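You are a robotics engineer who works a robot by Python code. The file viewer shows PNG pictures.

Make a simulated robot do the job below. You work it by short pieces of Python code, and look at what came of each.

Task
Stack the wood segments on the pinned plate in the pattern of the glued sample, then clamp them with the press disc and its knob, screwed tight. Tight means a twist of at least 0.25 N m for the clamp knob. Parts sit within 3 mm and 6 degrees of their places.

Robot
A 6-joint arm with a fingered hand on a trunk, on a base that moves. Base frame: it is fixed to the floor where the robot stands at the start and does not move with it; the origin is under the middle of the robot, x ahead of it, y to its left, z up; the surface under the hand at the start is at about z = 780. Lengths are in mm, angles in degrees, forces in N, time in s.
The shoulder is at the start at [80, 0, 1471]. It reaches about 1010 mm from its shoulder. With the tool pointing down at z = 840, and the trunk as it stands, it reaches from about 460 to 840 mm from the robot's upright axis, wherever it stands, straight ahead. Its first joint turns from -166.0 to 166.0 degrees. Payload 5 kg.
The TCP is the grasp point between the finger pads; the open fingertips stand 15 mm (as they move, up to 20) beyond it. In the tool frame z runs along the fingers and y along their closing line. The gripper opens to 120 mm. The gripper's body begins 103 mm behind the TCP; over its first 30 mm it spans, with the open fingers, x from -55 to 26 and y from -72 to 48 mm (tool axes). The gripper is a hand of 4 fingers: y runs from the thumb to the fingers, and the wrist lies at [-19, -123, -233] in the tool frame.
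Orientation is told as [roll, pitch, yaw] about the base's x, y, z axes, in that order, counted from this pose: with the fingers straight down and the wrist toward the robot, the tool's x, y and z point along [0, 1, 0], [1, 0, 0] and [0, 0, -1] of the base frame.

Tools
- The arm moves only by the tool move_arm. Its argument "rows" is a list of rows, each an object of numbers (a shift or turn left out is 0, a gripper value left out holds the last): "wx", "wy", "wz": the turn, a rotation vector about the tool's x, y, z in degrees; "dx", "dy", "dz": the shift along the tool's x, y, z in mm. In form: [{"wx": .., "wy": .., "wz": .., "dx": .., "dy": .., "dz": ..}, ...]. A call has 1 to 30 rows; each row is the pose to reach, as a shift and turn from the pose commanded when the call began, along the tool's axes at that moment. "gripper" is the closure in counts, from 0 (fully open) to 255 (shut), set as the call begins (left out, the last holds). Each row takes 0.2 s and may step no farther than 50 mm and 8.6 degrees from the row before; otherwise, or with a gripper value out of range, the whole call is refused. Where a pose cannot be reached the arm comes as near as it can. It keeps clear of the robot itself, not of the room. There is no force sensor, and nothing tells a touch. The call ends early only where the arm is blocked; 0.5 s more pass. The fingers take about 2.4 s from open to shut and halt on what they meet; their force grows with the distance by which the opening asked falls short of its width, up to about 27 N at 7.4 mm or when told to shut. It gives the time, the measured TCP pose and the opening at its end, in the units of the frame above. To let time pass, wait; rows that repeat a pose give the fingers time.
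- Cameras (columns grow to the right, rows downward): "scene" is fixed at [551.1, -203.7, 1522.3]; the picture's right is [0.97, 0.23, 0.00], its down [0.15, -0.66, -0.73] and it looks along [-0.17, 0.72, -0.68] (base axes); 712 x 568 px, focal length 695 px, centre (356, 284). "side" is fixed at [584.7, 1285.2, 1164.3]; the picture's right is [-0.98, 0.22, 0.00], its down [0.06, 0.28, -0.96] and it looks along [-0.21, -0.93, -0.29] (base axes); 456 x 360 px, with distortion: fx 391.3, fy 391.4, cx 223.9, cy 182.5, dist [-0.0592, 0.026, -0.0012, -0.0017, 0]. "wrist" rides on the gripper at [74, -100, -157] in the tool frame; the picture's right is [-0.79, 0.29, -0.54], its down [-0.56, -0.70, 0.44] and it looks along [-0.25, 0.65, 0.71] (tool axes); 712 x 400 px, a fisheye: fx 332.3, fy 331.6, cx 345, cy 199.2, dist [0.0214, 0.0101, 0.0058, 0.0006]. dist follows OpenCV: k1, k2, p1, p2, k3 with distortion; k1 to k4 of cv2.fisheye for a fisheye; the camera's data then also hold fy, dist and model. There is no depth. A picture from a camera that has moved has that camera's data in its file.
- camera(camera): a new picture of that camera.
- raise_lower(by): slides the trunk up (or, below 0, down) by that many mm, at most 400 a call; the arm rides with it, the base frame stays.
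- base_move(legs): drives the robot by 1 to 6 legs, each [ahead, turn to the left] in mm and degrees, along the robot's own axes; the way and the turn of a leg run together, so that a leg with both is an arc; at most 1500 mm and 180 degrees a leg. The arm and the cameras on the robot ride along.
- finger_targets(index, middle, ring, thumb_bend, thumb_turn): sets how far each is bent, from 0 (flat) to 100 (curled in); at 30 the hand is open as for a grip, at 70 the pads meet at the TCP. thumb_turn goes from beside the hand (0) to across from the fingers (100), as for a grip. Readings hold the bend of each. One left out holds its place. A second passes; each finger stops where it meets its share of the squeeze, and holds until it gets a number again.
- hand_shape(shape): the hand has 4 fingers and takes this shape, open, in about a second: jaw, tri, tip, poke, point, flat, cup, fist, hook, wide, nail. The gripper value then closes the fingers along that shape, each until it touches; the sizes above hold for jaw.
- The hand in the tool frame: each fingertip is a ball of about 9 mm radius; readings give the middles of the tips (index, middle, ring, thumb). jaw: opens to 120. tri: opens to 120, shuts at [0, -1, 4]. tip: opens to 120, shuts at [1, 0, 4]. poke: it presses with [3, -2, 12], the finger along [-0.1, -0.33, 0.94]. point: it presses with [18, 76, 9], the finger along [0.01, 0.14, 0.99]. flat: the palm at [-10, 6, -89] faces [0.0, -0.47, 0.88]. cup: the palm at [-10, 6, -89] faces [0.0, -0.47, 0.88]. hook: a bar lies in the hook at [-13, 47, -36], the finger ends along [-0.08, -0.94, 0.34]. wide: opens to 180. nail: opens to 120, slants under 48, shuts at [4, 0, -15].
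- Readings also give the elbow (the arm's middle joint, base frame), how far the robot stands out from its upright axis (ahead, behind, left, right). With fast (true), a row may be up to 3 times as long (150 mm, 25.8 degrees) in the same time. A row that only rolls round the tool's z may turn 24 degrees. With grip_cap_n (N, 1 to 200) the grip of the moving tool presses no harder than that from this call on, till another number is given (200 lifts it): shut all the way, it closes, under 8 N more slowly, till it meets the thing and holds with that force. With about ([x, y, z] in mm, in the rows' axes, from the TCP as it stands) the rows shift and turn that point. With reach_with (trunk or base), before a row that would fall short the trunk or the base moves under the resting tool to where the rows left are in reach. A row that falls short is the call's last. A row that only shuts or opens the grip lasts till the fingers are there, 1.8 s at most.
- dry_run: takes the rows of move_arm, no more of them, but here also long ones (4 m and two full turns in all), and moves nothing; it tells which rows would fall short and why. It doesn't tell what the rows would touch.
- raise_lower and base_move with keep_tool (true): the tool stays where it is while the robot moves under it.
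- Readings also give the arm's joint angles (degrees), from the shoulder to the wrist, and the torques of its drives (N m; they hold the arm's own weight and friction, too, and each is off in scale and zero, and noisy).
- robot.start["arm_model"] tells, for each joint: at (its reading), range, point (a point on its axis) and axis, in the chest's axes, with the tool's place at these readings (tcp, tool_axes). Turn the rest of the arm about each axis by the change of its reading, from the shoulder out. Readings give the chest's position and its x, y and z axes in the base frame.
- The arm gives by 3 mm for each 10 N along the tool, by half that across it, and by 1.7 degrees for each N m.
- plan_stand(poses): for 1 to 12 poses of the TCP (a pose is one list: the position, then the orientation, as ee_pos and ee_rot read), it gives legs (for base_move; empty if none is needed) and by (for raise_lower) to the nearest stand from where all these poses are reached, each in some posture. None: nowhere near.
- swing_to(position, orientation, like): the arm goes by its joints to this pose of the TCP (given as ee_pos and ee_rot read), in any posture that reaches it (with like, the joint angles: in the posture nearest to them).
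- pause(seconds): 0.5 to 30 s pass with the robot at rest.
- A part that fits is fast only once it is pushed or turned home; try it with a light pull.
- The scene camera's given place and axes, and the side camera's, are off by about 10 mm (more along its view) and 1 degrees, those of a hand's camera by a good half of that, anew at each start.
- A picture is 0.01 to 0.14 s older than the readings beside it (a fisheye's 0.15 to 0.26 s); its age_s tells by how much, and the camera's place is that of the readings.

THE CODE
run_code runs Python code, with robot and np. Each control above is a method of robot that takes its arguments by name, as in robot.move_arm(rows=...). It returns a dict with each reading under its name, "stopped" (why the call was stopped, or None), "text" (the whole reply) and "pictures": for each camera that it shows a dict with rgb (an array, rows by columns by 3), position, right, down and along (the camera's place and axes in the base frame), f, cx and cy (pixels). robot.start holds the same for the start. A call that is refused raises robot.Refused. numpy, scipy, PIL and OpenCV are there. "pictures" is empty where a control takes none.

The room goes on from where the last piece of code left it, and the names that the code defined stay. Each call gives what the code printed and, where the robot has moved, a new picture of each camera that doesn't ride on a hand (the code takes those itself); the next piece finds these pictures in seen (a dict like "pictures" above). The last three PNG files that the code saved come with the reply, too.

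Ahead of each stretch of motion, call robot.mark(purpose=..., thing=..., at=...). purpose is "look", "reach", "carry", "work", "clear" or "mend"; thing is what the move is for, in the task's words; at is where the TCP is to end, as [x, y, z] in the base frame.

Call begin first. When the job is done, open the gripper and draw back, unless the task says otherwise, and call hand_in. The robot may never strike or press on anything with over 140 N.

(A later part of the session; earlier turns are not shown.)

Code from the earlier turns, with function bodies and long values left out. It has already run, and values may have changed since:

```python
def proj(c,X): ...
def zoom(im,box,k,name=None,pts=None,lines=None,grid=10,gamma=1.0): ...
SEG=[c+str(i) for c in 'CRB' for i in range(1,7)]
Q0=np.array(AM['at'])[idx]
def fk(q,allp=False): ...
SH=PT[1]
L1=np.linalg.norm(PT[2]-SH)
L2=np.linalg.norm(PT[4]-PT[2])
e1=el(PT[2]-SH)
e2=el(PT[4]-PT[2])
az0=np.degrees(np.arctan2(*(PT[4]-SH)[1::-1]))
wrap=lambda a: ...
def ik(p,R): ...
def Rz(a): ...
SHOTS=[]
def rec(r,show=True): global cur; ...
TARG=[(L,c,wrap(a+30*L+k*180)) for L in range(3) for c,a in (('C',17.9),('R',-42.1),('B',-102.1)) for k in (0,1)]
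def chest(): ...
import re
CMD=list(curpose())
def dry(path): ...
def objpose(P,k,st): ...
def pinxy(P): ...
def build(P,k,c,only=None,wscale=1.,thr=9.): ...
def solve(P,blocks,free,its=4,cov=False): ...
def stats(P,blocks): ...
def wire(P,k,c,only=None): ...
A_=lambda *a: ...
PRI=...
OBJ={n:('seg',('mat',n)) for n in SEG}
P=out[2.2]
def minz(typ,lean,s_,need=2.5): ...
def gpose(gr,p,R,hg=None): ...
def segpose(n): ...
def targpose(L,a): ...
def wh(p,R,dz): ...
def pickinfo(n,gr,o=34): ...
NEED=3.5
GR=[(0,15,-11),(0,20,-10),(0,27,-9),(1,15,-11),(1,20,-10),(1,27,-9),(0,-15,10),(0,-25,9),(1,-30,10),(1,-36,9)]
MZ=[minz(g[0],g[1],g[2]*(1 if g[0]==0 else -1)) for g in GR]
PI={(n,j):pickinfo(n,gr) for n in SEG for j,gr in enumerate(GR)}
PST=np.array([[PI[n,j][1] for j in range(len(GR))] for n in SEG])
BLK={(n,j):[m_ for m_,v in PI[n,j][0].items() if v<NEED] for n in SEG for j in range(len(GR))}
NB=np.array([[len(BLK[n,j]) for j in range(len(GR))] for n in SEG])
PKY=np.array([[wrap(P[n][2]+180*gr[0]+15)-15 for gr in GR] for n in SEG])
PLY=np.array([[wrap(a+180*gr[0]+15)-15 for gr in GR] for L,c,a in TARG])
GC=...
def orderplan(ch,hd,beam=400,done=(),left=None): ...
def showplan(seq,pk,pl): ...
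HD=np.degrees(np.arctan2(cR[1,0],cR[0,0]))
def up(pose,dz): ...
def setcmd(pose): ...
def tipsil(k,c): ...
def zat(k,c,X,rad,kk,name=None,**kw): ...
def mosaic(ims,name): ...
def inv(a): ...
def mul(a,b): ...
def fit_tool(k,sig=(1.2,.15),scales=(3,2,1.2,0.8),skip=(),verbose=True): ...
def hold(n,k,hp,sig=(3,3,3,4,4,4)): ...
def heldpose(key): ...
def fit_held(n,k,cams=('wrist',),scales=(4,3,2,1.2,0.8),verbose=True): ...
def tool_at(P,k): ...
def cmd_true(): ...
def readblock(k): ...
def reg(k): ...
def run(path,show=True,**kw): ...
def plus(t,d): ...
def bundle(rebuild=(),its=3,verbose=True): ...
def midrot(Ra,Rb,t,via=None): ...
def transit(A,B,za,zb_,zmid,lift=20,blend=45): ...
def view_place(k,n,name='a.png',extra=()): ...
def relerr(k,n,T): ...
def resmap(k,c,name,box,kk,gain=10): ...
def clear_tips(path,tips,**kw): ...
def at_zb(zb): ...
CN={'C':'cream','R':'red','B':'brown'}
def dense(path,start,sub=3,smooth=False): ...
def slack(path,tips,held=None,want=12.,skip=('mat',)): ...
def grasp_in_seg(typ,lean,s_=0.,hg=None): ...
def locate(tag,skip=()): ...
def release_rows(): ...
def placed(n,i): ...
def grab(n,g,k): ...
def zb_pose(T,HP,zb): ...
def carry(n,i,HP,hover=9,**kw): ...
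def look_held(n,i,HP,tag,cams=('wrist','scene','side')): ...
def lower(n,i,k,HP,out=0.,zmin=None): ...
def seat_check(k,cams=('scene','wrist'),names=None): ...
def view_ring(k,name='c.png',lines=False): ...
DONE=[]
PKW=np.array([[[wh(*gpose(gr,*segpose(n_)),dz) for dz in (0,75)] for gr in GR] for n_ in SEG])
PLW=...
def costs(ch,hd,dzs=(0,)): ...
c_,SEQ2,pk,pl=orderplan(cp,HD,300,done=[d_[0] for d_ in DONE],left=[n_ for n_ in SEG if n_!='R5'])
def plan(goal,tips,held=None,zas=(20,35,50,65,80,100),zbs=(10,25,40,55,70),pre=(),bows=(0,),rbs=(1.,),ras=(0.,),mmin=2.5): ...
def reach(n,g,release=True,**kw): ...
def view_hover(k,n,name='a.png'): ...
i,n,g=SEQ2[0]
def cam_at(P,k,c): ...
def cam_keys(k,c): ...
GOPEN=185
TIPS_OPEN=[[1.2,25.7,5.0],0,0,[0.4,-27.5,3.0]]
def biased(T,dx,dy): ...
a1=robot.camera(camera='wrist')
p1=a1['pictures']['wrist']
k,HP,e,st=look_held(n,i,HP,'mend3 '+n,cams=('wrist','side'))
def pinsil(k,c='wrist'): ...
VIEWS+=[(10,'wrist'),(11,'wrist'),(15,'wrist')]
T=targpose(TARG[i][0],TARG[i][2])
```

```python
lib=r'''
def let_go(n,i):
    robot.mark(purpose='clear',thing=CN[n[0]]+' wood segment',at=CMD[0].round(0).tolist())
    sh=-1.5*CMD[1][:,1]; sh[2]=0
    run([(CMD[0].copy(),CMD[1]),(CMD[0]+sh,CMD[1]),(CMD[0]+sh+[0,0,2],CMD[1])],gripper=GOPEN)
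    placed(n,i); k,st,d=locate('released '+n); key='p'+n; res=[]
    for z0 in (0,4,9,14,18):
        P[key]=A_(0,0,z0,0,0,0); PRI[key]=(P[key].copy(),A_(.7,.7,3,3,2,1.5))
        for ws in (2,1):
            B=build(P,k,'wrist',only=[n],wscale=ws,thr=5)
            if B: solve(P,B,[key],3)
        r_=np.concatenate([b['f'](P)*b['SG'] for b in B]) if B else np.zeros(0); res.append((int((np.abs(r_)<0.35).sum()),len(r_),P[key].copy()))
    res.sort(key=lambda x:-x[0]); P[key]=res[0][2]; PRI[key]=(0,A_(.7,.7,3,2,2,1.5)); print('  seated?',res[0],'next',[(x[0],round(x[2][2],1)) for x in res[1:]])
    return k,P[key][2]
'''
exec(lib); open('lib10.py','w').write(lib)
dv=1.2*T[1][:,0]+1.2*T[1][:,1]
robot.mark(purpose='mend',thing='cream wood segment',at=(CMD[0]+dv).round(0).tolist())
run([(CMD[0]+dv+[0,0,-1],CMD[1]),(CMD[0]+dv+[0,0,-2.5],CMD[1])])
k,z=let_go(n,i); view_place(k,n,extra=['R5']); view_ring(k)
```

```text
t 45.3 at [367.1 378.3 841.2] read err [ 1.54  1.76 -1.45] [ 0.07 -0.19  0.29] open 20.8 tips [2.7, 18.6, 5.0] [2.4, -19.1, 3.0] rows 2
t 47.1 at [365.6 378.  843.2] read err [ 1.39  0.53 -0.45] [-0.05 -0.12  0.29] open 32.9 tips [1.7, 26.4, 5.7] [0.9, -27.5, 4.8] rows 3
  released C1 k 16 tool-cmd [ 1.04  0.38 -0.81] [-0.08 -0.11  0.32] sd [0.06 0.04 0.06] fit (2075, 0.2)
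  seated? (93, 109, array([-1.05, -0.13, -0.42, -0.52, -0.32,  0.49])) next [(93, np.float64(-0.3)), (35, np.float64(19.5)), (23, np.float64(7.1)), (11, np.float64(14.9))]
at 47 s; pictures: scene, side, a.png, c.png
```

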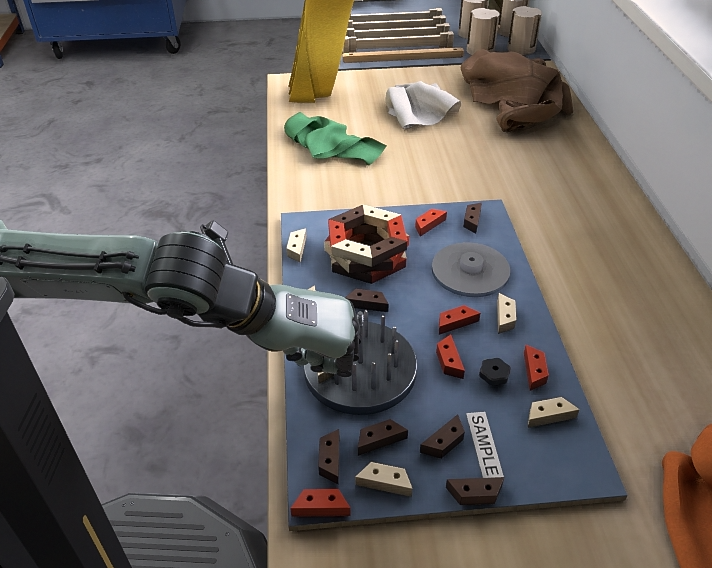

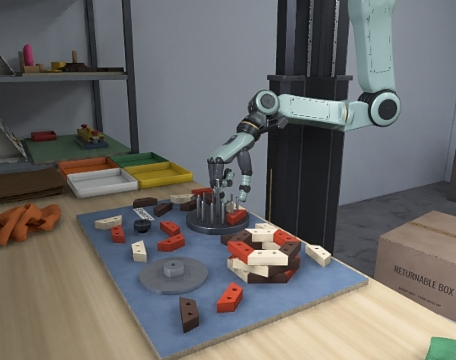

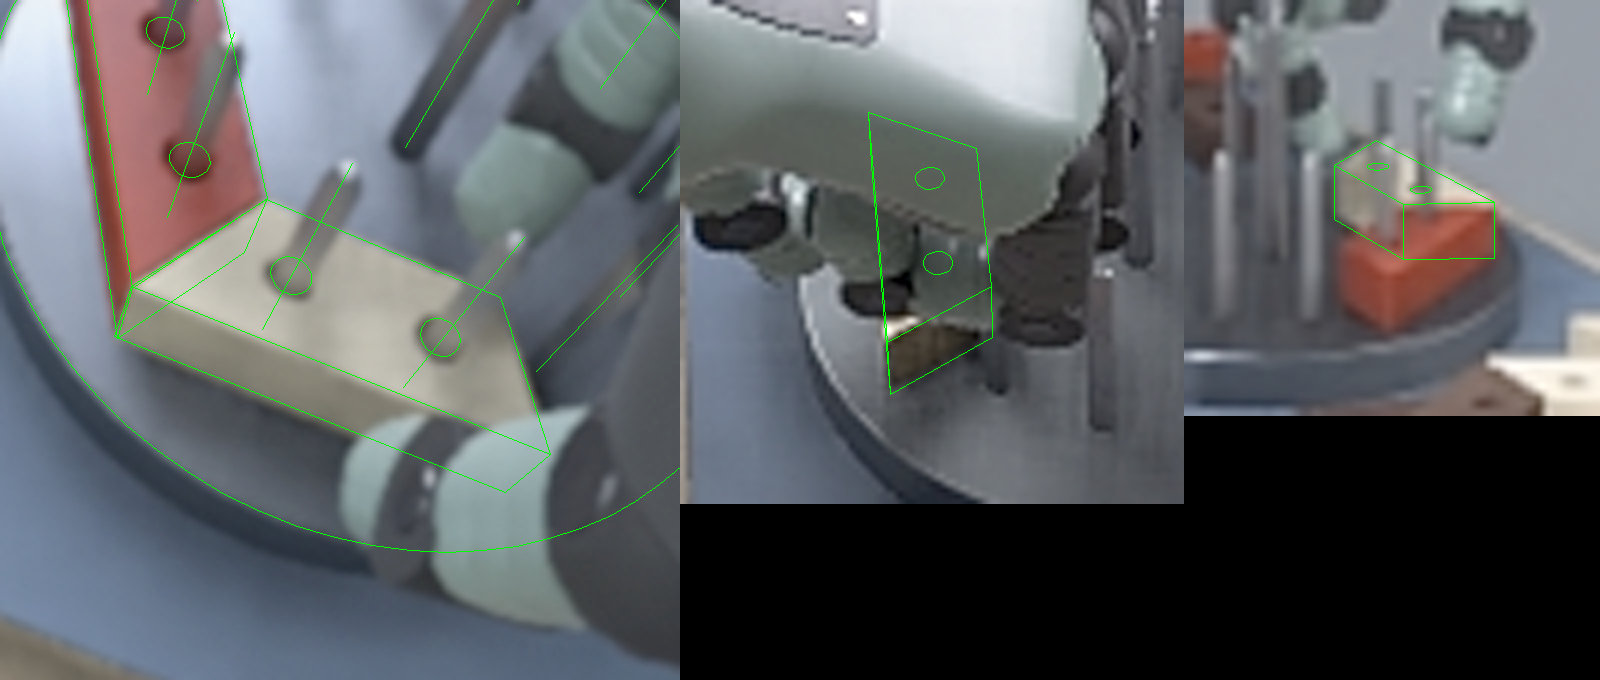

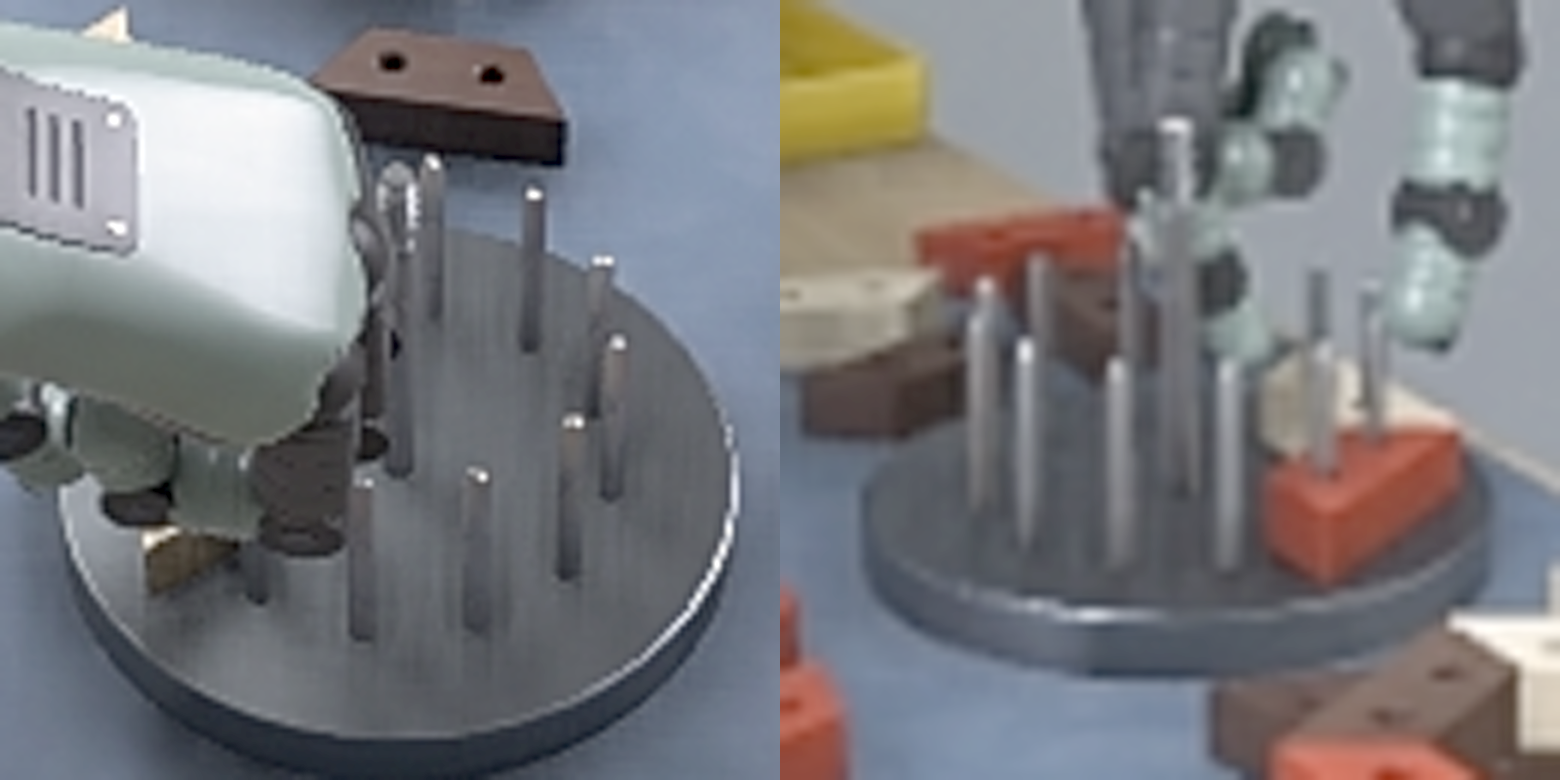

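```python
lib=r'''
def neighbours(i):
    L,c,a=TARG[i]; return [int(np.sign(wrap(TARG[j][2]-a))) for j,_ in DONE if TARG[j][0]==L and abs(abs(wrap(TARG[j][2]-a))-60)<1]
def deepest(i,HP,need=1.5):
    T=targpose(TARG[i][0],TARG[i][2]); zb=18.*TARG[i][0]
    while True:
        E=zb_pose(T,HP,zb); sh=-1.5*E[1][:,1]; sh[2]=0; E2=(E[0]+sh,E[1])
        c=clear_tips([E],cur['fingertips'],start=E,skip=['mat'],sub=1)+clear_tips([E2],TIPS_OPEN,start=E2,skip=['mat'],sub=1)
        cm=min(x[1][0] if x[0] in('pins','rod') else x[1][0]+2 for x in c)
        if cm>=need or zb>=42: return zb,sorted(c,key=lambda x:x[1])[:3]
        zb+=1
def lower_path(i,HP,zb,z0=61,away=1.9,outw=1.8):
    T=targpose(TARG[i][0],TARG[i][2]); L=TARG[i][0]; nb=neighbours(i); top=18*L+18
    if len(nb)==1: b=A_(0.5*away+0.3,-nb[0]*0.87*away); fin=A_(0.9,nb[0]*0.2)
    elif len(nb)==2: b=A_(outw,0); fin=A_(0.4,0)
    else: b=fin=A_(0.7,0)
    if L==2:
        b=b*0.8; Z=[0,zb,44,49,53,70]; Bx=[fin,fin,fin,(b+fin)/2,b,b]
        if zb>=44: Z=Z[2:];Bx=Bx[2:]
    else:
        Z=[top-12,top-4,top+4,min(top+14,47),70]; Bx=[fin,b,b,A_(0.3,0),A_(0.3,0)]
    Bx=np.array(Bx); zs=[z for z in (57,53,49,45) if zb+1.5<z<z0-1]; z=zs[-1] if zs else z0
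    while z>zb+0.01:
        st=5 if (len(nb) and top-4<z<top+10) else 8
        z=zb if z-zb<=4.5 else max(z-st,zb+3); zs.append(z)
    return [zb_pose(biased(T,np.interp(z,Z,Bx[:,0]),np.interp(z,Z,Bx[:,1])),HP,z) for z in zs],zs
def lower(n,i,k,HP,zb=None,z0=61,**kw):
    setcmd(tool_at(P,k)); c=None
    if zb is None: zb,c=deepest(i,HP)
    path,zs=lower_path(i,HP,zb,z0,**kw); print('  lower',np.round(zs,0),'seat',18*TARG[i][0],'neighbours',neighbours(i),c)
    robot.mark(purpose='carry',thing=CN[n[0]]+' wood segment',at=path[-1][0].round(0).tolist()); r=run(path)
    k,HP2,e,st=look_held(n,i,HP,'down '+n,cams=('wrist',)); slip=mul(inv(HP),HP2); lag=cur['ee_pos'][2]-CMD[0][2]
    ok=lag<3.2 and np.linalg.norm(slip[0])<2.5 and st[1]<0.3 and abs(e[0][2]-zb)<3.8; print('  lag %.1f slip %s ok %s'%(lag,slip[0].round(1),ok))
    return k,HP2,ok
def fetch(n,g,**kw):
    setcmd(cmd_true()); G=gpose(GR[g],*segpose(n)); G=(G[0]+0.7*G[1][:,1],G[1])
    path=plan(G,TIPS_OPEN,zas=(35,50,65,80,95,110),zbs=(40,55,70,85,100),**kw)
    last=path[-1]; prev=path[-2]; path=path[:-1]+[((last[0]*0.72+prev[0]*0.28),midrot(prev[1],last[1],0.72)),last]
    d=dry(path); assert d.startswith('every row'),d
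    print('  grasp clearance',clear_tips([G],TIPS_OPEN,start=G,sub=1)[:4])
    robot.mark(purpose='reach',thing=CN[n[0]]+' wood segment',at=G[0].round(0).tolist())
    run(path); r=run([G],gripper=255,grip_cap_n=15)
    assert 16<r['opening']<25,'no segment in the pinch'
    k,st,d=locate('grip '+n,skip=[n]); typ=GR[g][0]
    hp=mul(inv(tool_at(P,k)),segpose(n)); key=hold(n,k,hp,sig=(4,1.5,0.3,0.2,0.2,4)); P[key][0]=1.5 if typ else -1.5
    B=fit_held(n,k); OBJ.pop(n); st=stats(P,B)[k,'wrist']; assert st[1]<0.35 and st[0]>60,'poor fit of the held segment'
    return k,heldpose(key)
def carry(n,i,HP,hover=9,**kw):
    setcmd(cmd_true()); T=targpose(TARG[i][0],TARG[i][2]); HOV=zb_pose(T,HP,52+hover); HOV=(HOV[0]-PLOFF,HOV[1])
    path=plan(HOV,cur['fingertips'],HP,zas=(25,45,65,85,110),zbs=(10,20,35,50,62),**kw)
    d=dry(path); assert d.startswith('every row'),d
    robot.mark(purpose='carry',thing=CN[n[0]]+' wood segment',at=mul(T,inv(HP))[0].round(0).tolist())
    run(path); rec(robot.pause(seconds=0.5),False)
    return look_held(n,i,HP,'over pins '+n)
def one(i,n,g,fkw={},ckw={},go=True):
    k1,HP=fetch(n,g,**fkw); im1=zat(k1,'wrist',tool_at(P,k1)[0],85,3,gamma=0.8,grid=0,lines=wire(P,k1,'wrist',[n]))
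    k2,HP,e,st=carry(n,i,HP,**ckw); im2=zat(k2,'wrist',tool_at(P,k2)[0],85,3,gamma=0.8,grid=0,lines=wire(P,k2,'wrist',[n])+pinsil(k2))
    ST.update(i=i,n=n,g=g,k=k2,HP=HP); ims=[im1,im2]
    good=st[1]<0.25 and st[0]>60 and np.abs(e[0][:2]).max()<4 and np.abs(e[1]).max()<5
    if go and good:
        k3,HP2,ok=lower(n,i,k2,HP); ST.update(k=k3,HP=HP2)
        if ok: k3,z=let_go(n,i)
        ims.append(zat(k3,'wrist',tool_at(P,k3)[0],85,3,gamma=0.8,grid=0,lines=wire(P,k3,'wrist',[n])))
    mosaic(ims,'a.png'); view_ring(len(SHOTS)-1)
'''
exec(lib); open('lib11.py','w').write(lib)
PLOFF=A_(-1.2,0,0.3); ST={}
print(SEQ2[1],[(x,P['p'+x]) for _,x in DONE])
i,n,g=SEQ2[1]
one(i,n,g,go=False)
```

```text
(5, 'B3', 1) [('R5', array([-0.32,  0.08,  0.41,  0.3 ,  0.71,  0.97])), ('C1', array([-1.05, -0.13, -0.42, -0.52, -0.32,  0.49]))]
  plan (50, 55, (0.0, 1.0), 0) slack (0.2, 'pins', 3, 12.2) joint margin 24 rows 8
Traceback (most recent call last):
  File "code61", line 71, in <module>
    one(i,n,g,go=False)
    ~~~^^^^^^^^^^^^^^^^
AssertionError: row 6, 7, 8, 9 (row 6: the arm would meet the robot's body; short by 26.0 mm and 1.0 degrees; no clear posture reaches the last pose from here; it does with the base -100.0 mm ahead and 0.0 to the left; it does with the tool turned by [-3.0, 14.0, 5.0] degrees about the base axes; with reach_with the robot looks for a place from which the rows are in reach)
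at 47 s; pictures: scene, side
```

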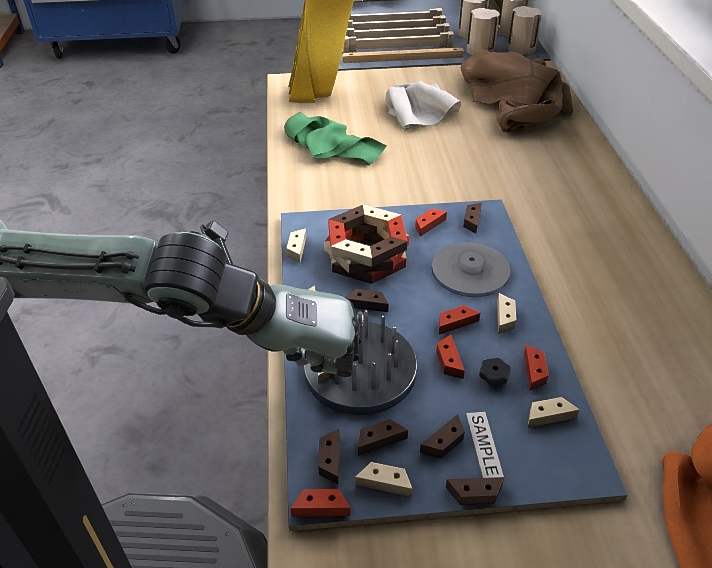

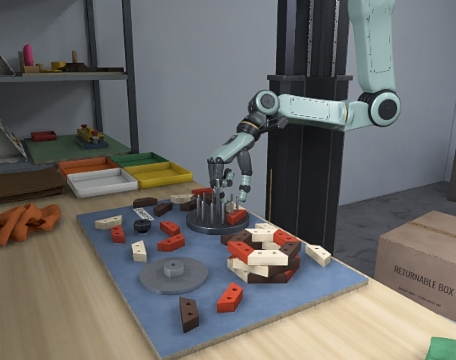

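```python
cp,cR=chest(); setcmd(cmd_true())
def armpts(pose):
    q=ik(cR.T@(pose[0]-cp),cR.T@pose[1])[0]; pts=fk(q,True)[2]; return q,pts[2],pts[4]
S0=up(CMD,90)
def probe(goal,N=20):
    path=[S0]+[(S0[0]+t*(goal[0]-S0[0]),midrot(S0[1],goal[1],t)) for t in np.arange(1,N+1)/N]
    t=dry(path); mm=re.match(r'row (\d+)',t)
    if not mm: return None,t
    j=int(mm.group(1))-1; return [armpts(path[j-1]),armpts(path[j])],t
for nm,g_ in (('B3',1),('B3',0),('B3',6),('B3',7),('R6',1),('B4',1),('C6',8),('C6',3)):
    o_,t=probe(gpose(GR[g_],*segpose(nm))); q,e_,w_=armpts(gpose(GR[g_],*segpose(nm)))
    print(nm,GR[g_],'goal q',q.round(0),'elbow',e_.round(0),'wrist',w_.round(0))
    if o_: print('    stops between',[(x[0][:3].round(0),x[1].round(0),x[2].round(0)) for x in o_],t[:110])
```

```text
B3 (0, 20, -10) goal q [128.  -8. 101.  39. -74. -37.] elbow [  90.   13. -409.] wrist [-118. -258. -430.]
    stops between [(array([124., -10., 106.]), array([  98.,   26., -408.]), array([ -96., -256., -410.])), (array([126.,  -9., 104.]), array([  96.,   22., -408.]), array([-103., -257., -416.]))] row 19, 20, 21 (row 19: the arm would meet the robot's body; short by 8.0 mm and 0.0 degrees; no clear posture
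B3 (0, 15, -11) goal q [125.  -9. 104.  35. -71. -36.] elbow [  96.   23. -408.] wrist [-100. -257. -422.]
    stops between [(array([124., -10., 105.]), array([  98.,   27., -408.]), array([ -94., -256., -416.])), (array([125.,  -9., 104.]), array([  96.,   23., -408.]), array([-100., -257., -422.]))] row 21 (row 21: the arm would meet the robot's body; short by 4.0 mm and 0.0 degrees; no clear posture reaches
B3 (0, -15, 10) goal q [ 99. -18. 112.  -6. -53. -15.] elbow [  94.   89. -399.] wrist [  41. -249. -413.]
B3 (0, -25, 9) goal q [ 90. -19. 111. -23. -51.  -3.] elbow [  80.   94. -398.] wrist [  79. -247. -424.]
R6 (0, 20, -10) goal q [ 95. -16. 108. -38. -72.  96.] elbow [  86.   73. -402.] wrist [  57. -267. -430.]
B4 (0, 20, -10) goal q [ 86. -12. 105. -34. -65.  85.] elbow [  76.   48. -406.] wrist [ 103. -293. -430.]
C6 (1, -30, 10) goal q [ 125.    1.   91.   48.  -85. -125.] elbow [  52.  -40. -406.] wrist [-142. -321. -432.]
C6 (1, 15, -11) goal q [ 117.   32.   48.   35. -103.  -99.] elbow [ -31. -223. -324.] wrist [-178. -516. -422.]
at 47 s; pictures: scene, side
```

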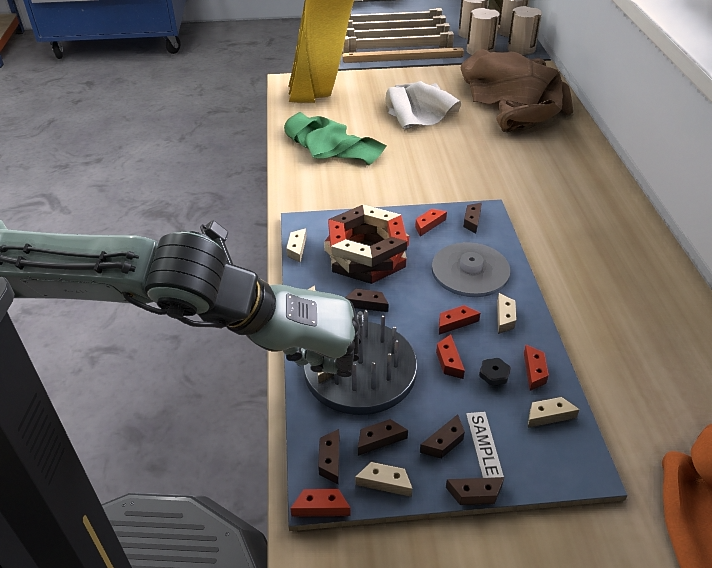

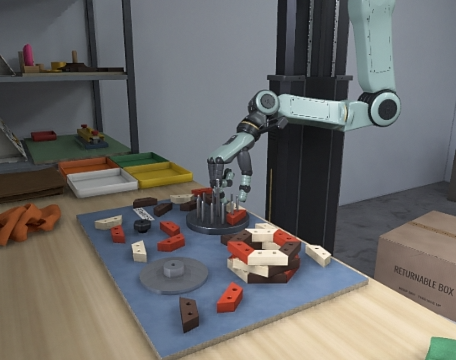

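```python
lib=r'''
def colmarg(ex,ey,wx,wy):
    dx,dy=wx-ex,wy-ey; t=np.clip(((-60-ex)*dx+(-125-ey)*dy)/(dx*dx+dy*dy+1e-9),0,1)
    px,py=ex+t*dx+60,ey+t*dy+125
    return (np.hypot(px,py)*np.where((px<0)&(py>0),-1,1)-43)*0.7
def jmarg(q):
    az=np.radians(az0-(q[0]-Q0[0])); e=np.radians(e1+q[1]-Q0[1]); f=np.radians(e2+q[1]-Q0[1]+q[2]-Q0[2]); re_=L1*np.cos(e); rw=re_+L2*np.cos(f)
    ex,ey=80+re_*np.cos(az),re_*np.sin(az)
    return min(115-abs(q[4]),(q[2]-8)*0.6,147-q[2],max(ex-15,abs(ey)-190)*0.4,float(colmarg(ex,ey,80+rw*np.cos(az),rw*np.sin(az))),q[1]+66,164-abs(q[3]),172-abs(q[5]),164-abs(q[0]),(abs(q[4])-8))
def vmarg(Wp,Hx,ch,hd):
    Q=Rz(-hd); w=(Wp-ch)@Q.T-SH; h=Hx@Q.T; d=np.linalg.norm(w,axis=-1); dd=np.clip(d,100,L1+L2-1e-3)
    g=np.arccos((dd*dd-L1*L1-L2*L2)/(2*L1*L2)); b=np.arctan2(L2*np.sin(g),L1+L2*np.cos(g)); rho=np.hypot(w[...,0],w[...,1]); e=np.arctan2(w[...,2],rho)-b; az=np.arctan2(w[...,1],w[...,0])
    f=np.stack([np.cos(e+g)*np.cos(az),np.cos(e+g)*np.sin(az),np.sin(e+g)],-1); j6=np.degrees(np.arccos((f*h).sum(-1)))
    q3=np.degrees(g)+Q0[2]-(e2-e1); q2=np.degrees(e)-e1+Q0[1]
    ex=80+L1*np.cos(e)*np.cos(az); ey=L1*np.cos(e)*np.sin(az)
    return np.min([115-j6,j6-15,(L1+L2-d-8)*0.5,147-q3,q2+66,np.maximum(ex-15,np.abs(ey)-200)*0.4,colmarg(ex,ey,w[...,0]+80,w[...,1]),160-np.degrees(np.abs(az)),(rho-90)*0.3],0)
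def retable():
    global MZ,PI,PST,BLK,NB,PKW,PLW,PKY,PLY,GC
    MZ=[minz(g[0],g[1],g[2]*(1 if g[0]==0 else -1)) for g in GR]
    PI={(n,j):pickinfo(n,gr) for n in SEG for j,gr in enumerate(GR)}
    PST=np.array([[PI[n,j][1] for j in range(len(GR))] for n in SEG])
    BLK={(n,j):[m_ for m_,v in PI[n,j][0].items() if v<NEED] for n in SEG for j in range(len(GR))}
    PKW=np.array([[[wh(*gpose(gr,*segpose(n_)),dz) for dz in (0,70)] for gr in GR] for n_ in SEG])
    PLW=np.array([[[wh(*gpose(gr,*targpose(L,a)),dz) for dz in (max(0,MZ[j]-18*L),85-18*L)] for j,gr in enumerate(GR)] for L,c,a in TARG])
    PKY=np.array([[wrap(P[n][2]+180*gr[0]+15)-15 for gr in GR] for n in SEG]); PLY=np.array([[wrap(a+180*gr[0]+15)-15 for gr in GR] for L,c,a in TARG])
    GC=np.array([[max(0,MZ[j]-18*L-3)**1.3*0.7+(10 if gr[1]<0 else 0)+(3 if gr[1]!=20 else 0)+(6 if abs(gr[2])>12 else 0) for j,gr in enumerate(GR)] for L,c,a in TARG])
def replan(dz=0,beam=300,show=True):
    cp,cR=chest(); dn=[x for _,x in DONE]
    c_,seq,pk,pl=orderplan(cp+[0,0,dz],HD,beam,done=[d_[0] for d_ in DONE],left=[n_ for n_ in SEG if n_ not in dn]); print('dz',dz,'cost',round(c_))
    if show: showplan(seq,pk,pl)
    return seq
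'''
exec(lib); open('lib12.py','w').write(lib)
GR+=[(0,10,-14),(1,10,-13)]; retable(); print(MZ)
SEQ=replan(); replan(25,show=False); replan(-20,show=False)
```

```text
[4, 6, 6, 20, 24, 28, 12, 12, 40, 40, 2, 16]
dz 0 cost 710
 L0 B   78 B1 (0, 10, -14) yaw   -2 ->   78 marg 15 19 clear 4
 L0 B -102 B2 (1, 10, -13) yaw   92 ->   78 marg 22 10 clear 8
 L0 C   18 C3 (0, 15, -11) yaw   23 ->   18 marg 15 25 clear 6
 L0 R  -42 R2 (0, 15, -11) yaw  -54 ->  -42 marg 29 22 clear 5
 L1 R  168 R4 (1, -30, 10) yaw    9 ->  -12 marg 20 14 clear 11
 L1 B  108 B6 (1, 27, -9) yaw  -75 ->  -72 marg 26 15 clear 14
 L1 C   48 C5 (0, 20, -10) yaw  -65 ->   48 marg 29 20 clear 15
 L1 C -132 C6 (1, 20, -10) yaw   89 ->   48 marg  5 21 clear 14
 L1 R  -12 R3 (0, -15, 10) yaw   22 ->  -12 marg 33 31 clear 4
 L1 B  -72 B4 (0, 20, -10) yaw  -56 ->  -72 marg 25 20 clear 4
 L2 C -102 C4 (1, 10, -13) yaw    5 ->   78 marg 28 10 clear 45
 L2 R -162 R1 (1, -36, 9) yaw  146 ->   18 marg 13  9 clear 10
 L2 B  -42 B3 (0, -15, 10) yaw   12 ->  -42 marg 23 13 clear 34
 L2 B  138 B5 (1, 15, -11) yaw  -36 ->  -42 marg 25 12 clear 40
 L2 R   18 R6 (0, 20, -10) yaw  -78 ->   18 marg 28 25 clear 96
 L2 C   78 C2 (0, -15, 10) yaw    7 ->   78 marg 19 26 clear 6
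dz 25 cost 765
dz -20 cost 748
at 47 s; pictures: none, as the robot has not moved
```

```python
i,n,g=SEQ[0]
one(i,n,g,go=False)
```

```text
plan (110, 40, (0.0, 1.0), 0) slack (1.1, 'B1', 15, 4.8) joint margin 16 rows 16
  grasp clearance [('mat', (1.6, 0)), ('R1', (4.2, 0)), ('B1', (4.8, 0)), ('disc', (33.2, 0))]
t 51.0 at [530.5 763.4 809. ] read err [ 1.46 -0.21 -0.59] [-0.11  0.26  0.26] open 32.9 tips [1.8, 25.1, 5.5] [0.2, -26.9, 3.5] rows 17
t 52.5 at [530.5 763.4 809. ] read err [ 0.76  0.79 -0.09] [-0.2   0.37  0.06] open 16.3 tips [1.8, 16.6, 4.9] [0.4, -19.9, 3.7] rows 1
  grip B1 k 17 tool-cmd [ 0.32  0.39 -0.35] [-0.08  0.22  0.11] sd [0.11 0.1  0.23] fit (252, 0.19)
held [-0.4  -0.65 -0.1  -0.03  0.01 -0.2 ] sd [0.19 0.1  0.26 0.19 0.19 0.27] {(17, 'wrist'): (161, 0.15)}
  plan (25, 10, (0.0, 1.0), 0) slack (3.0, 'held-Bs2_-42', 7, 15.0) joint margin 16 rows 14
t 55.7 at [436.3 453.3 884.9] read err [ 0.85 -0.27 -0.3 ] [ 0.11  0.21 -0.25] open 15.9 tips [1.8, 16.6, 4.9] [0.4, -19.9, 3.7] rows 14
  over pins B1 k 18 tool-cmd [-0.67  0.03 -1.  ] [ 0.04  0.17 -0.14] sd [0.06 0.06 0.09] fit (1429, 0.17)
held [ 0.12 -0.29 -0.45 -1.51 -0.28 -0.16] sd [0.22 0.15 0.28 0.63 0.74 0.46] {(18, 'wrist'): (153, 0.27), (18, 'scene'): (31, 0.21), (18, 'side'): (26, 0.15)}
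  segment vs its place [ 0.29 -0.75 59.3 ] [-1.34 -0.29 -0.3 ]
at 56 s; pictures: scene, side, a.png, c.png
```

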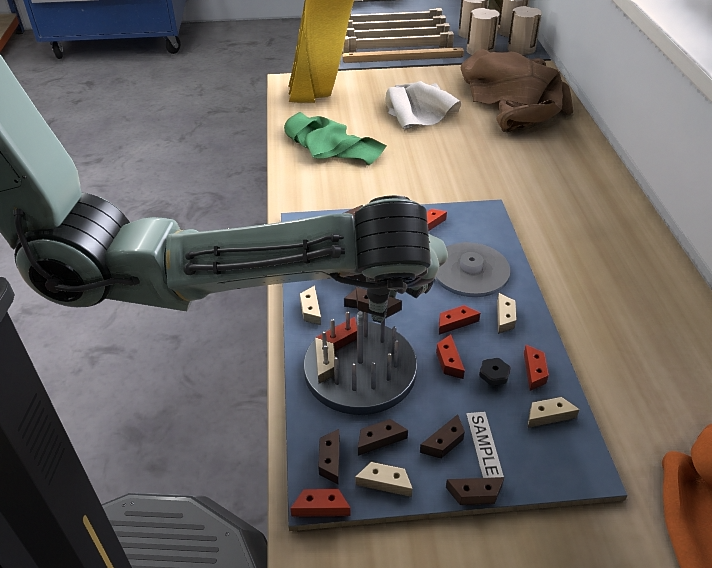

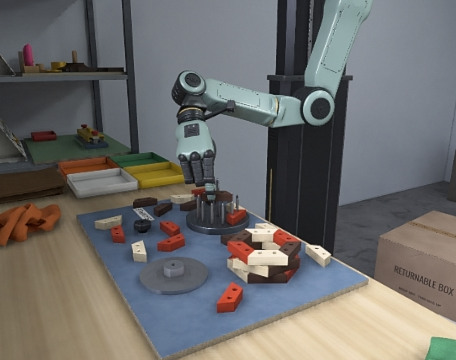

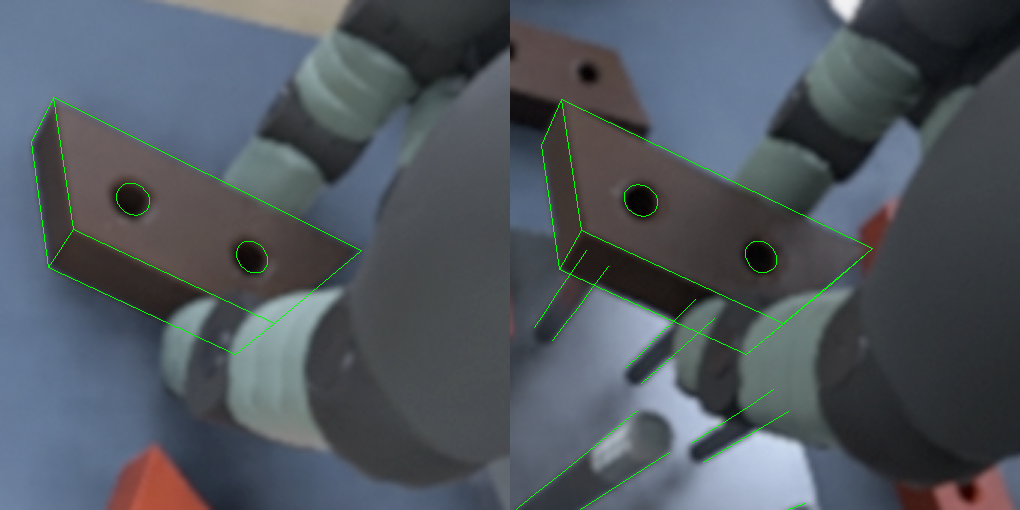

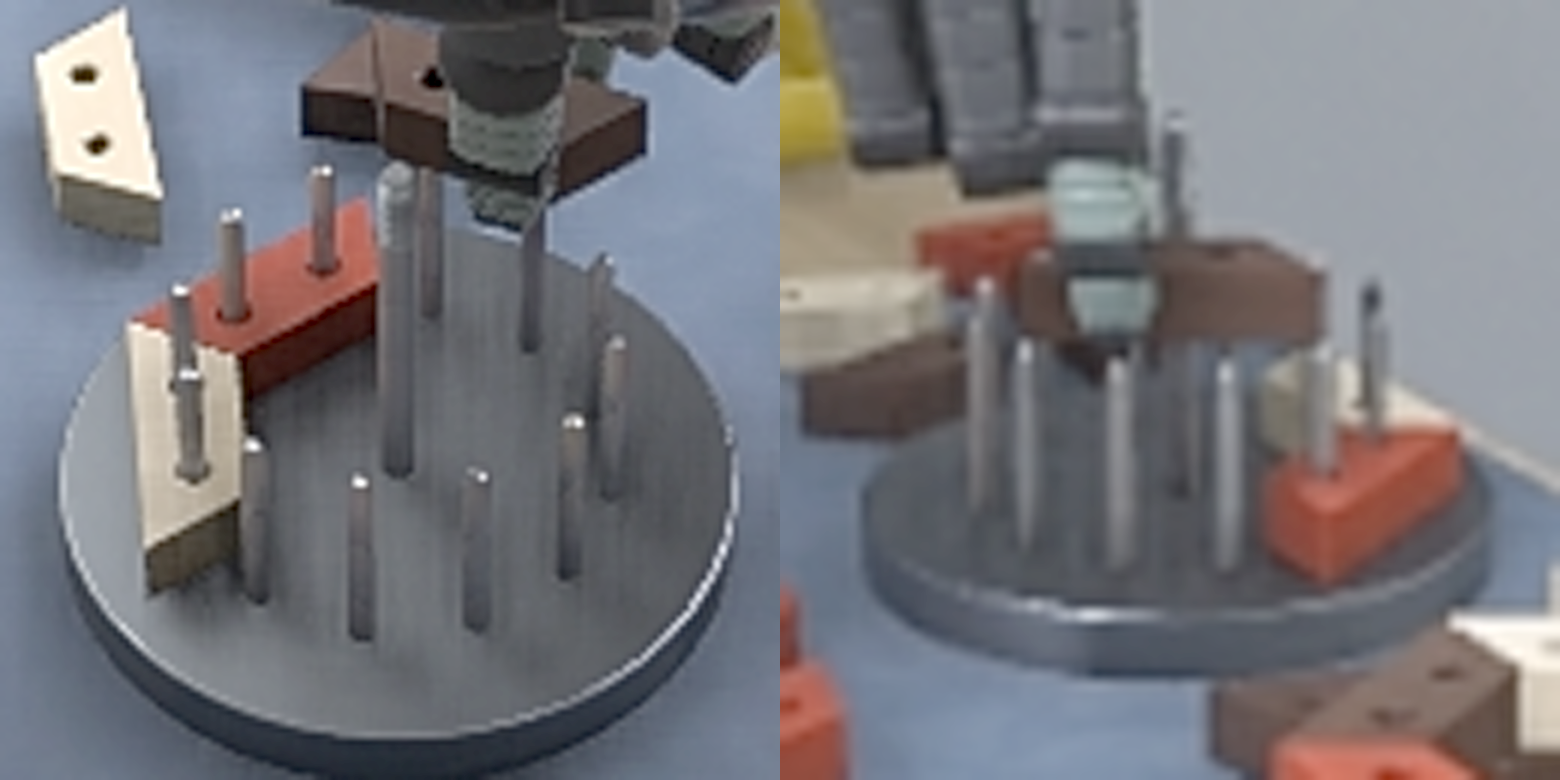

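```python
src=open('lib11.py').read(); a_=src.index('def fetch'); b_=src.index('def carry')
exec(src[a_:b_].replace("16<r['opening']<25","13<r['opening']<26"))
src1=src[src.index('def one'):].replace("good=st[1]<0.25","good=st[1]<0.32"); exec(src1)
def finish():
    i,n=ST['i'],ST['n']; k3,HP2,ok=lower(n,i,ST['k'],ST['HP']); ST.update(k=k3,HP=HP2); ims=[zat(k3,'wrist',tool_at(P,k3)[0],85,4,gamma=0.8,grid=0,lines=wire(P,k3,'wrist',[n]))]
    if ok: k3,z=let_go(n,i); ims.append(zat(k3,'wrist',tool_at(P,k3)[0],85,4,gamma=0.8,grid=0,lines=wire(P,k3,'wrist',[n])))
    mosaic(ims,'a.png'); view_ring(k3)
finish()
```

```text
lower [57. 53. 49. 45. 37. 29. 21. 16. 11.  3.  0.] seat 0 neighbours [1] [('plate', (1.1, 0)), ('plate', (1.6, 0)), ('pins', (2.2, 0))]
t 58.9 at [435.2 454.2 824.3] read err [ 0.24 -1.17  1.64] [-0.31 -0.31  0.21] open 15.8 tips [1.8, 16.6, 4.9] [0.4, -19.9, 3.7] rows 11
  down B1 k 19 tool-cmd [-0.51 -0.38  1.17] [-0.27 -0.31  0.17] sd [0.04 0.05 0.07] fit (1547, 0.2)
held [-0.14  0.22 -0.09 -0.47  0.84 -0.02] sd [0.65 0.61 0.82 1.81 1.19 1.3 ] {(19, 'wrist'): (79, 0.21)}
  segment vs its place [0.18 0.73 0.99] [-0.83  1.03  0.15]
  lag 1.6 slip [-0.1  0.2 -0.1] ok True
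t 60.6 at [434.8 452.7 826.3] read err [-0.41  0.09  1.44] [-0.31 -0.31  0.21] open 34.6 tips [1.4, 25.8, 3.5] [-0.2, -26.4, 4.6] rows 3
  released B1 k 20 tool-cmd [-0.56  0.13 -0.05] [-0.3  -0.35  0.2 ] sd [0.04 0.05 0.07] fit (1525, 0.2)
  seated? (49, 80, array([ 0.12,  0.37,  0.56, -1.35,  0.86, -0.12])) next [(45, np.float64(2.4)), (38, np.float64(19.3)), (18, np.float64(5.9)), (1, np.float64(11.2))]
at 61 s; pictures: scene, side, a.png, c.png
```

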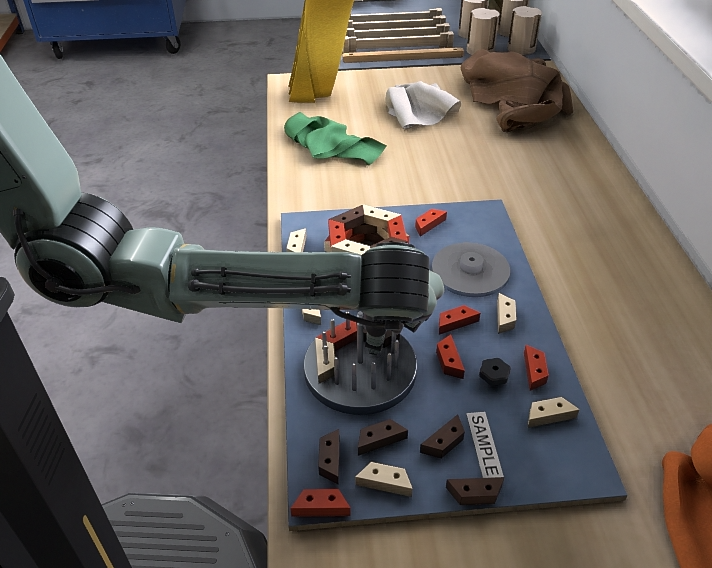

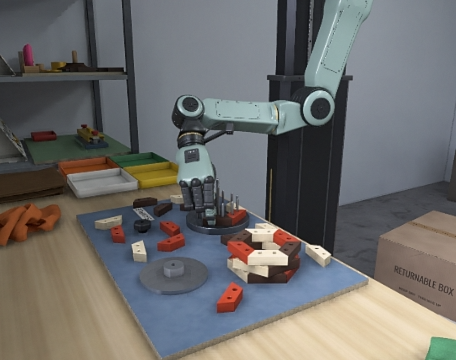

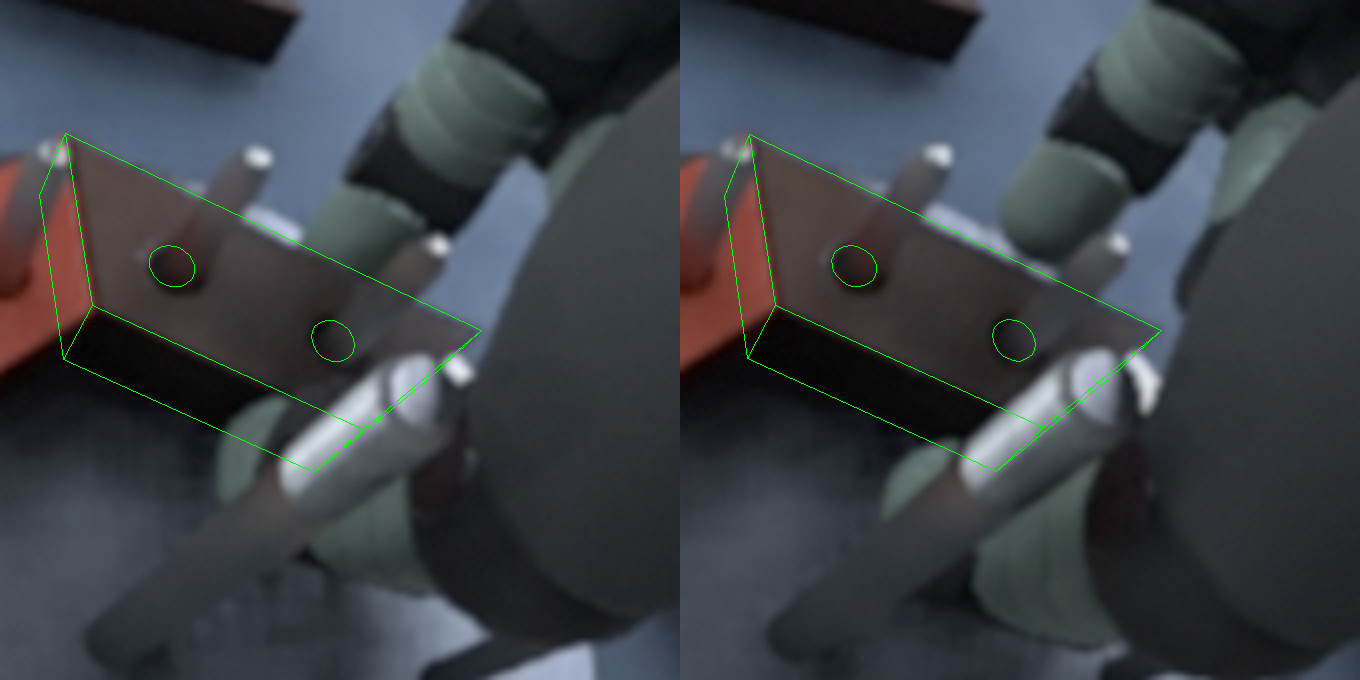

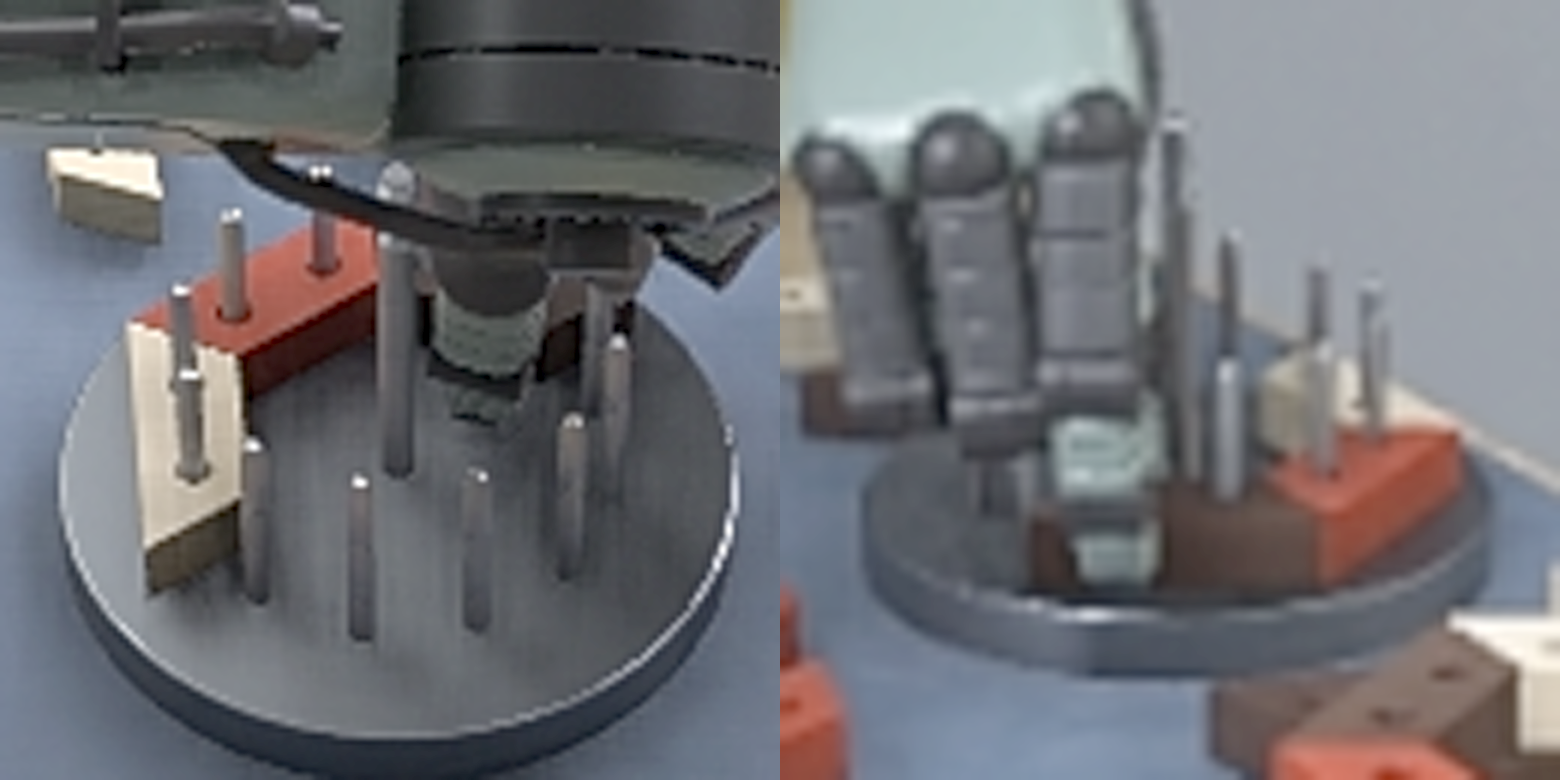

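```python
src=open('lib11.py').read(); a_=src.index('def lower_path'); b_=src.index('def lower(')
exec(src[a_:b_].replace("Z=[top-12,top-4,top+4,min(top+14,47),70]","Z=[top-12,top-4,top+7,min(top+20,49),70]").replace("top-4<z<top+10","top-2<z<top+12"))
i,n,g=SEQ[1]
one(i,n,g,fkw=dict(rbs=(1,.7),ras=(0,)),ckw=dict(ras=(0,.2)))
```

```text
plan (65, 70, (0, 1), 0) slack (0.3, 'rod', 2, 5.2) joint margin 15 rows 8
  grasp clearance [('mat', (1.6, 0)), ('B2', (4.8, 0)), ('Bs2_-42', (7.4, 0)), ('Cs2_-102', (9.4, 0))]
t 62.9 at [408.5 538.3 809. ] read err [-0.59 -0.11  0.51] [-0.05  0.17  0.11] open 34.7 tips [1.4, 25.8, 3.5] [-0.2, -26.4, 4.6] rows 9
t 64.4 at [408.5 538.3 809. ] read err [-0.59 -0.11  0.41] [-0.05  0.17  0.11] open 20.6 tips [1.7, 18.5, 4.8] [-0.6, -18.7, 2.7] rows 1
  grip B2 k 21 tool-cmd [-0.72  0.68  0.27] [-0.08  0.19  0.12] sd [0.04 0.05 0.05] fit (1233, 0.23)
held [-1.43 -0.36 -0.01  0.05 -0.03  4.08] sd [0.23 0.14 0.26 0.19 0.2  0.42] {(21, 'wrist'): (123, 0.23)}
  plan (110, 62, (0, 1.0), 0) slack (5.3, 'held-rod', 6, 17.3) joint margin 4 rows 11
t 67.1 at [414.8 357.2 885.4] read err [-0.3  -0.12  0.58] [-0.03  0.25 -0.07] open 20.3 tips [1.7, 18.5, 4.8] [-0.6, -18.7, 2.7] rows 11
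  over pins B2 k 22 tool-cmd [-0.72 -0.55 -0.02] [-0.12  0.04  0.08] sd [0.08 0.08 0.13] fit (1320, 0.2)
held [-0.13 -0.09  0.19 -0.31 -0.74 -0.76] sd [0.26 0.24 0.39 0.74 0.62 0.47] {(22, 'wrist'): (131, 0.31), (22, 'scene'): (11, 0.39), (22, 'side'): (7, 0.26)}
  segment vs its place [ 0.37  0.5  60.87] [-0.32 -0.86 -0.68]
  lower [57. 53. 49. 45. 37. 29. 24. 19. 17. 14.] seat 0 neighbours [-1] [('pins', (2.1, 0)), ('pins', (2.2, 0)), ('rod', (8.2, 0))]
t 70.0 at [414.9 355.5 838.6] read err [-0.24  0.89 -0.49] [-0.33  0.18 -0.14] open 20.6 tips [1.7, 18.5, 4.8] [1.0, -17.9, 3.2] rows 10
  down B2 k 23 tool-cmd [-0.55  1.3   0.22] [-0.15  0.16 -0.17] sd [0.06 0.07 0.1 ] fit (1327, 0.22)
held [-0.5  -0.17 -0.11 -0.32 -0.9  -0.79] sd [0.49 0.27 0.57 0.78 0.78 0.54] {(23, 'wrist'): (96, 0.17)}
  segment vs its place [-0.39  0.64 14.14] [-0.45 -1.09 -0.96]
  lag -0.5 slip [-0.5 -0.2 -0.1] ok True
t 71.7 at [414.5 354.1 840.6] read err [ 1.    0.23 -0.19] [-0.33  0.18 -0.24] open 34.4 tips [1.0, 26.0, 5.0] [0.9, -26.2, 2.8] rows 3
  released B2 k 24 tool-cmd [-0.74  1.05 -1.86] [-0.21  0.14 -0.17] sd [0.05 0.07 0.1 ] fit (1343, 0.22)
  seated? (82, 89, array([-0.01, -0.15,  0.42,  0.45, -1.54, -0.29])) next [(79, np.float64(0.7)), (21, np.float64(17.5)), (14, np.float64(9.3)), (6, np.float64(13.7))]
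at 72 s; pictures: scene, side, a.png, c.png
```

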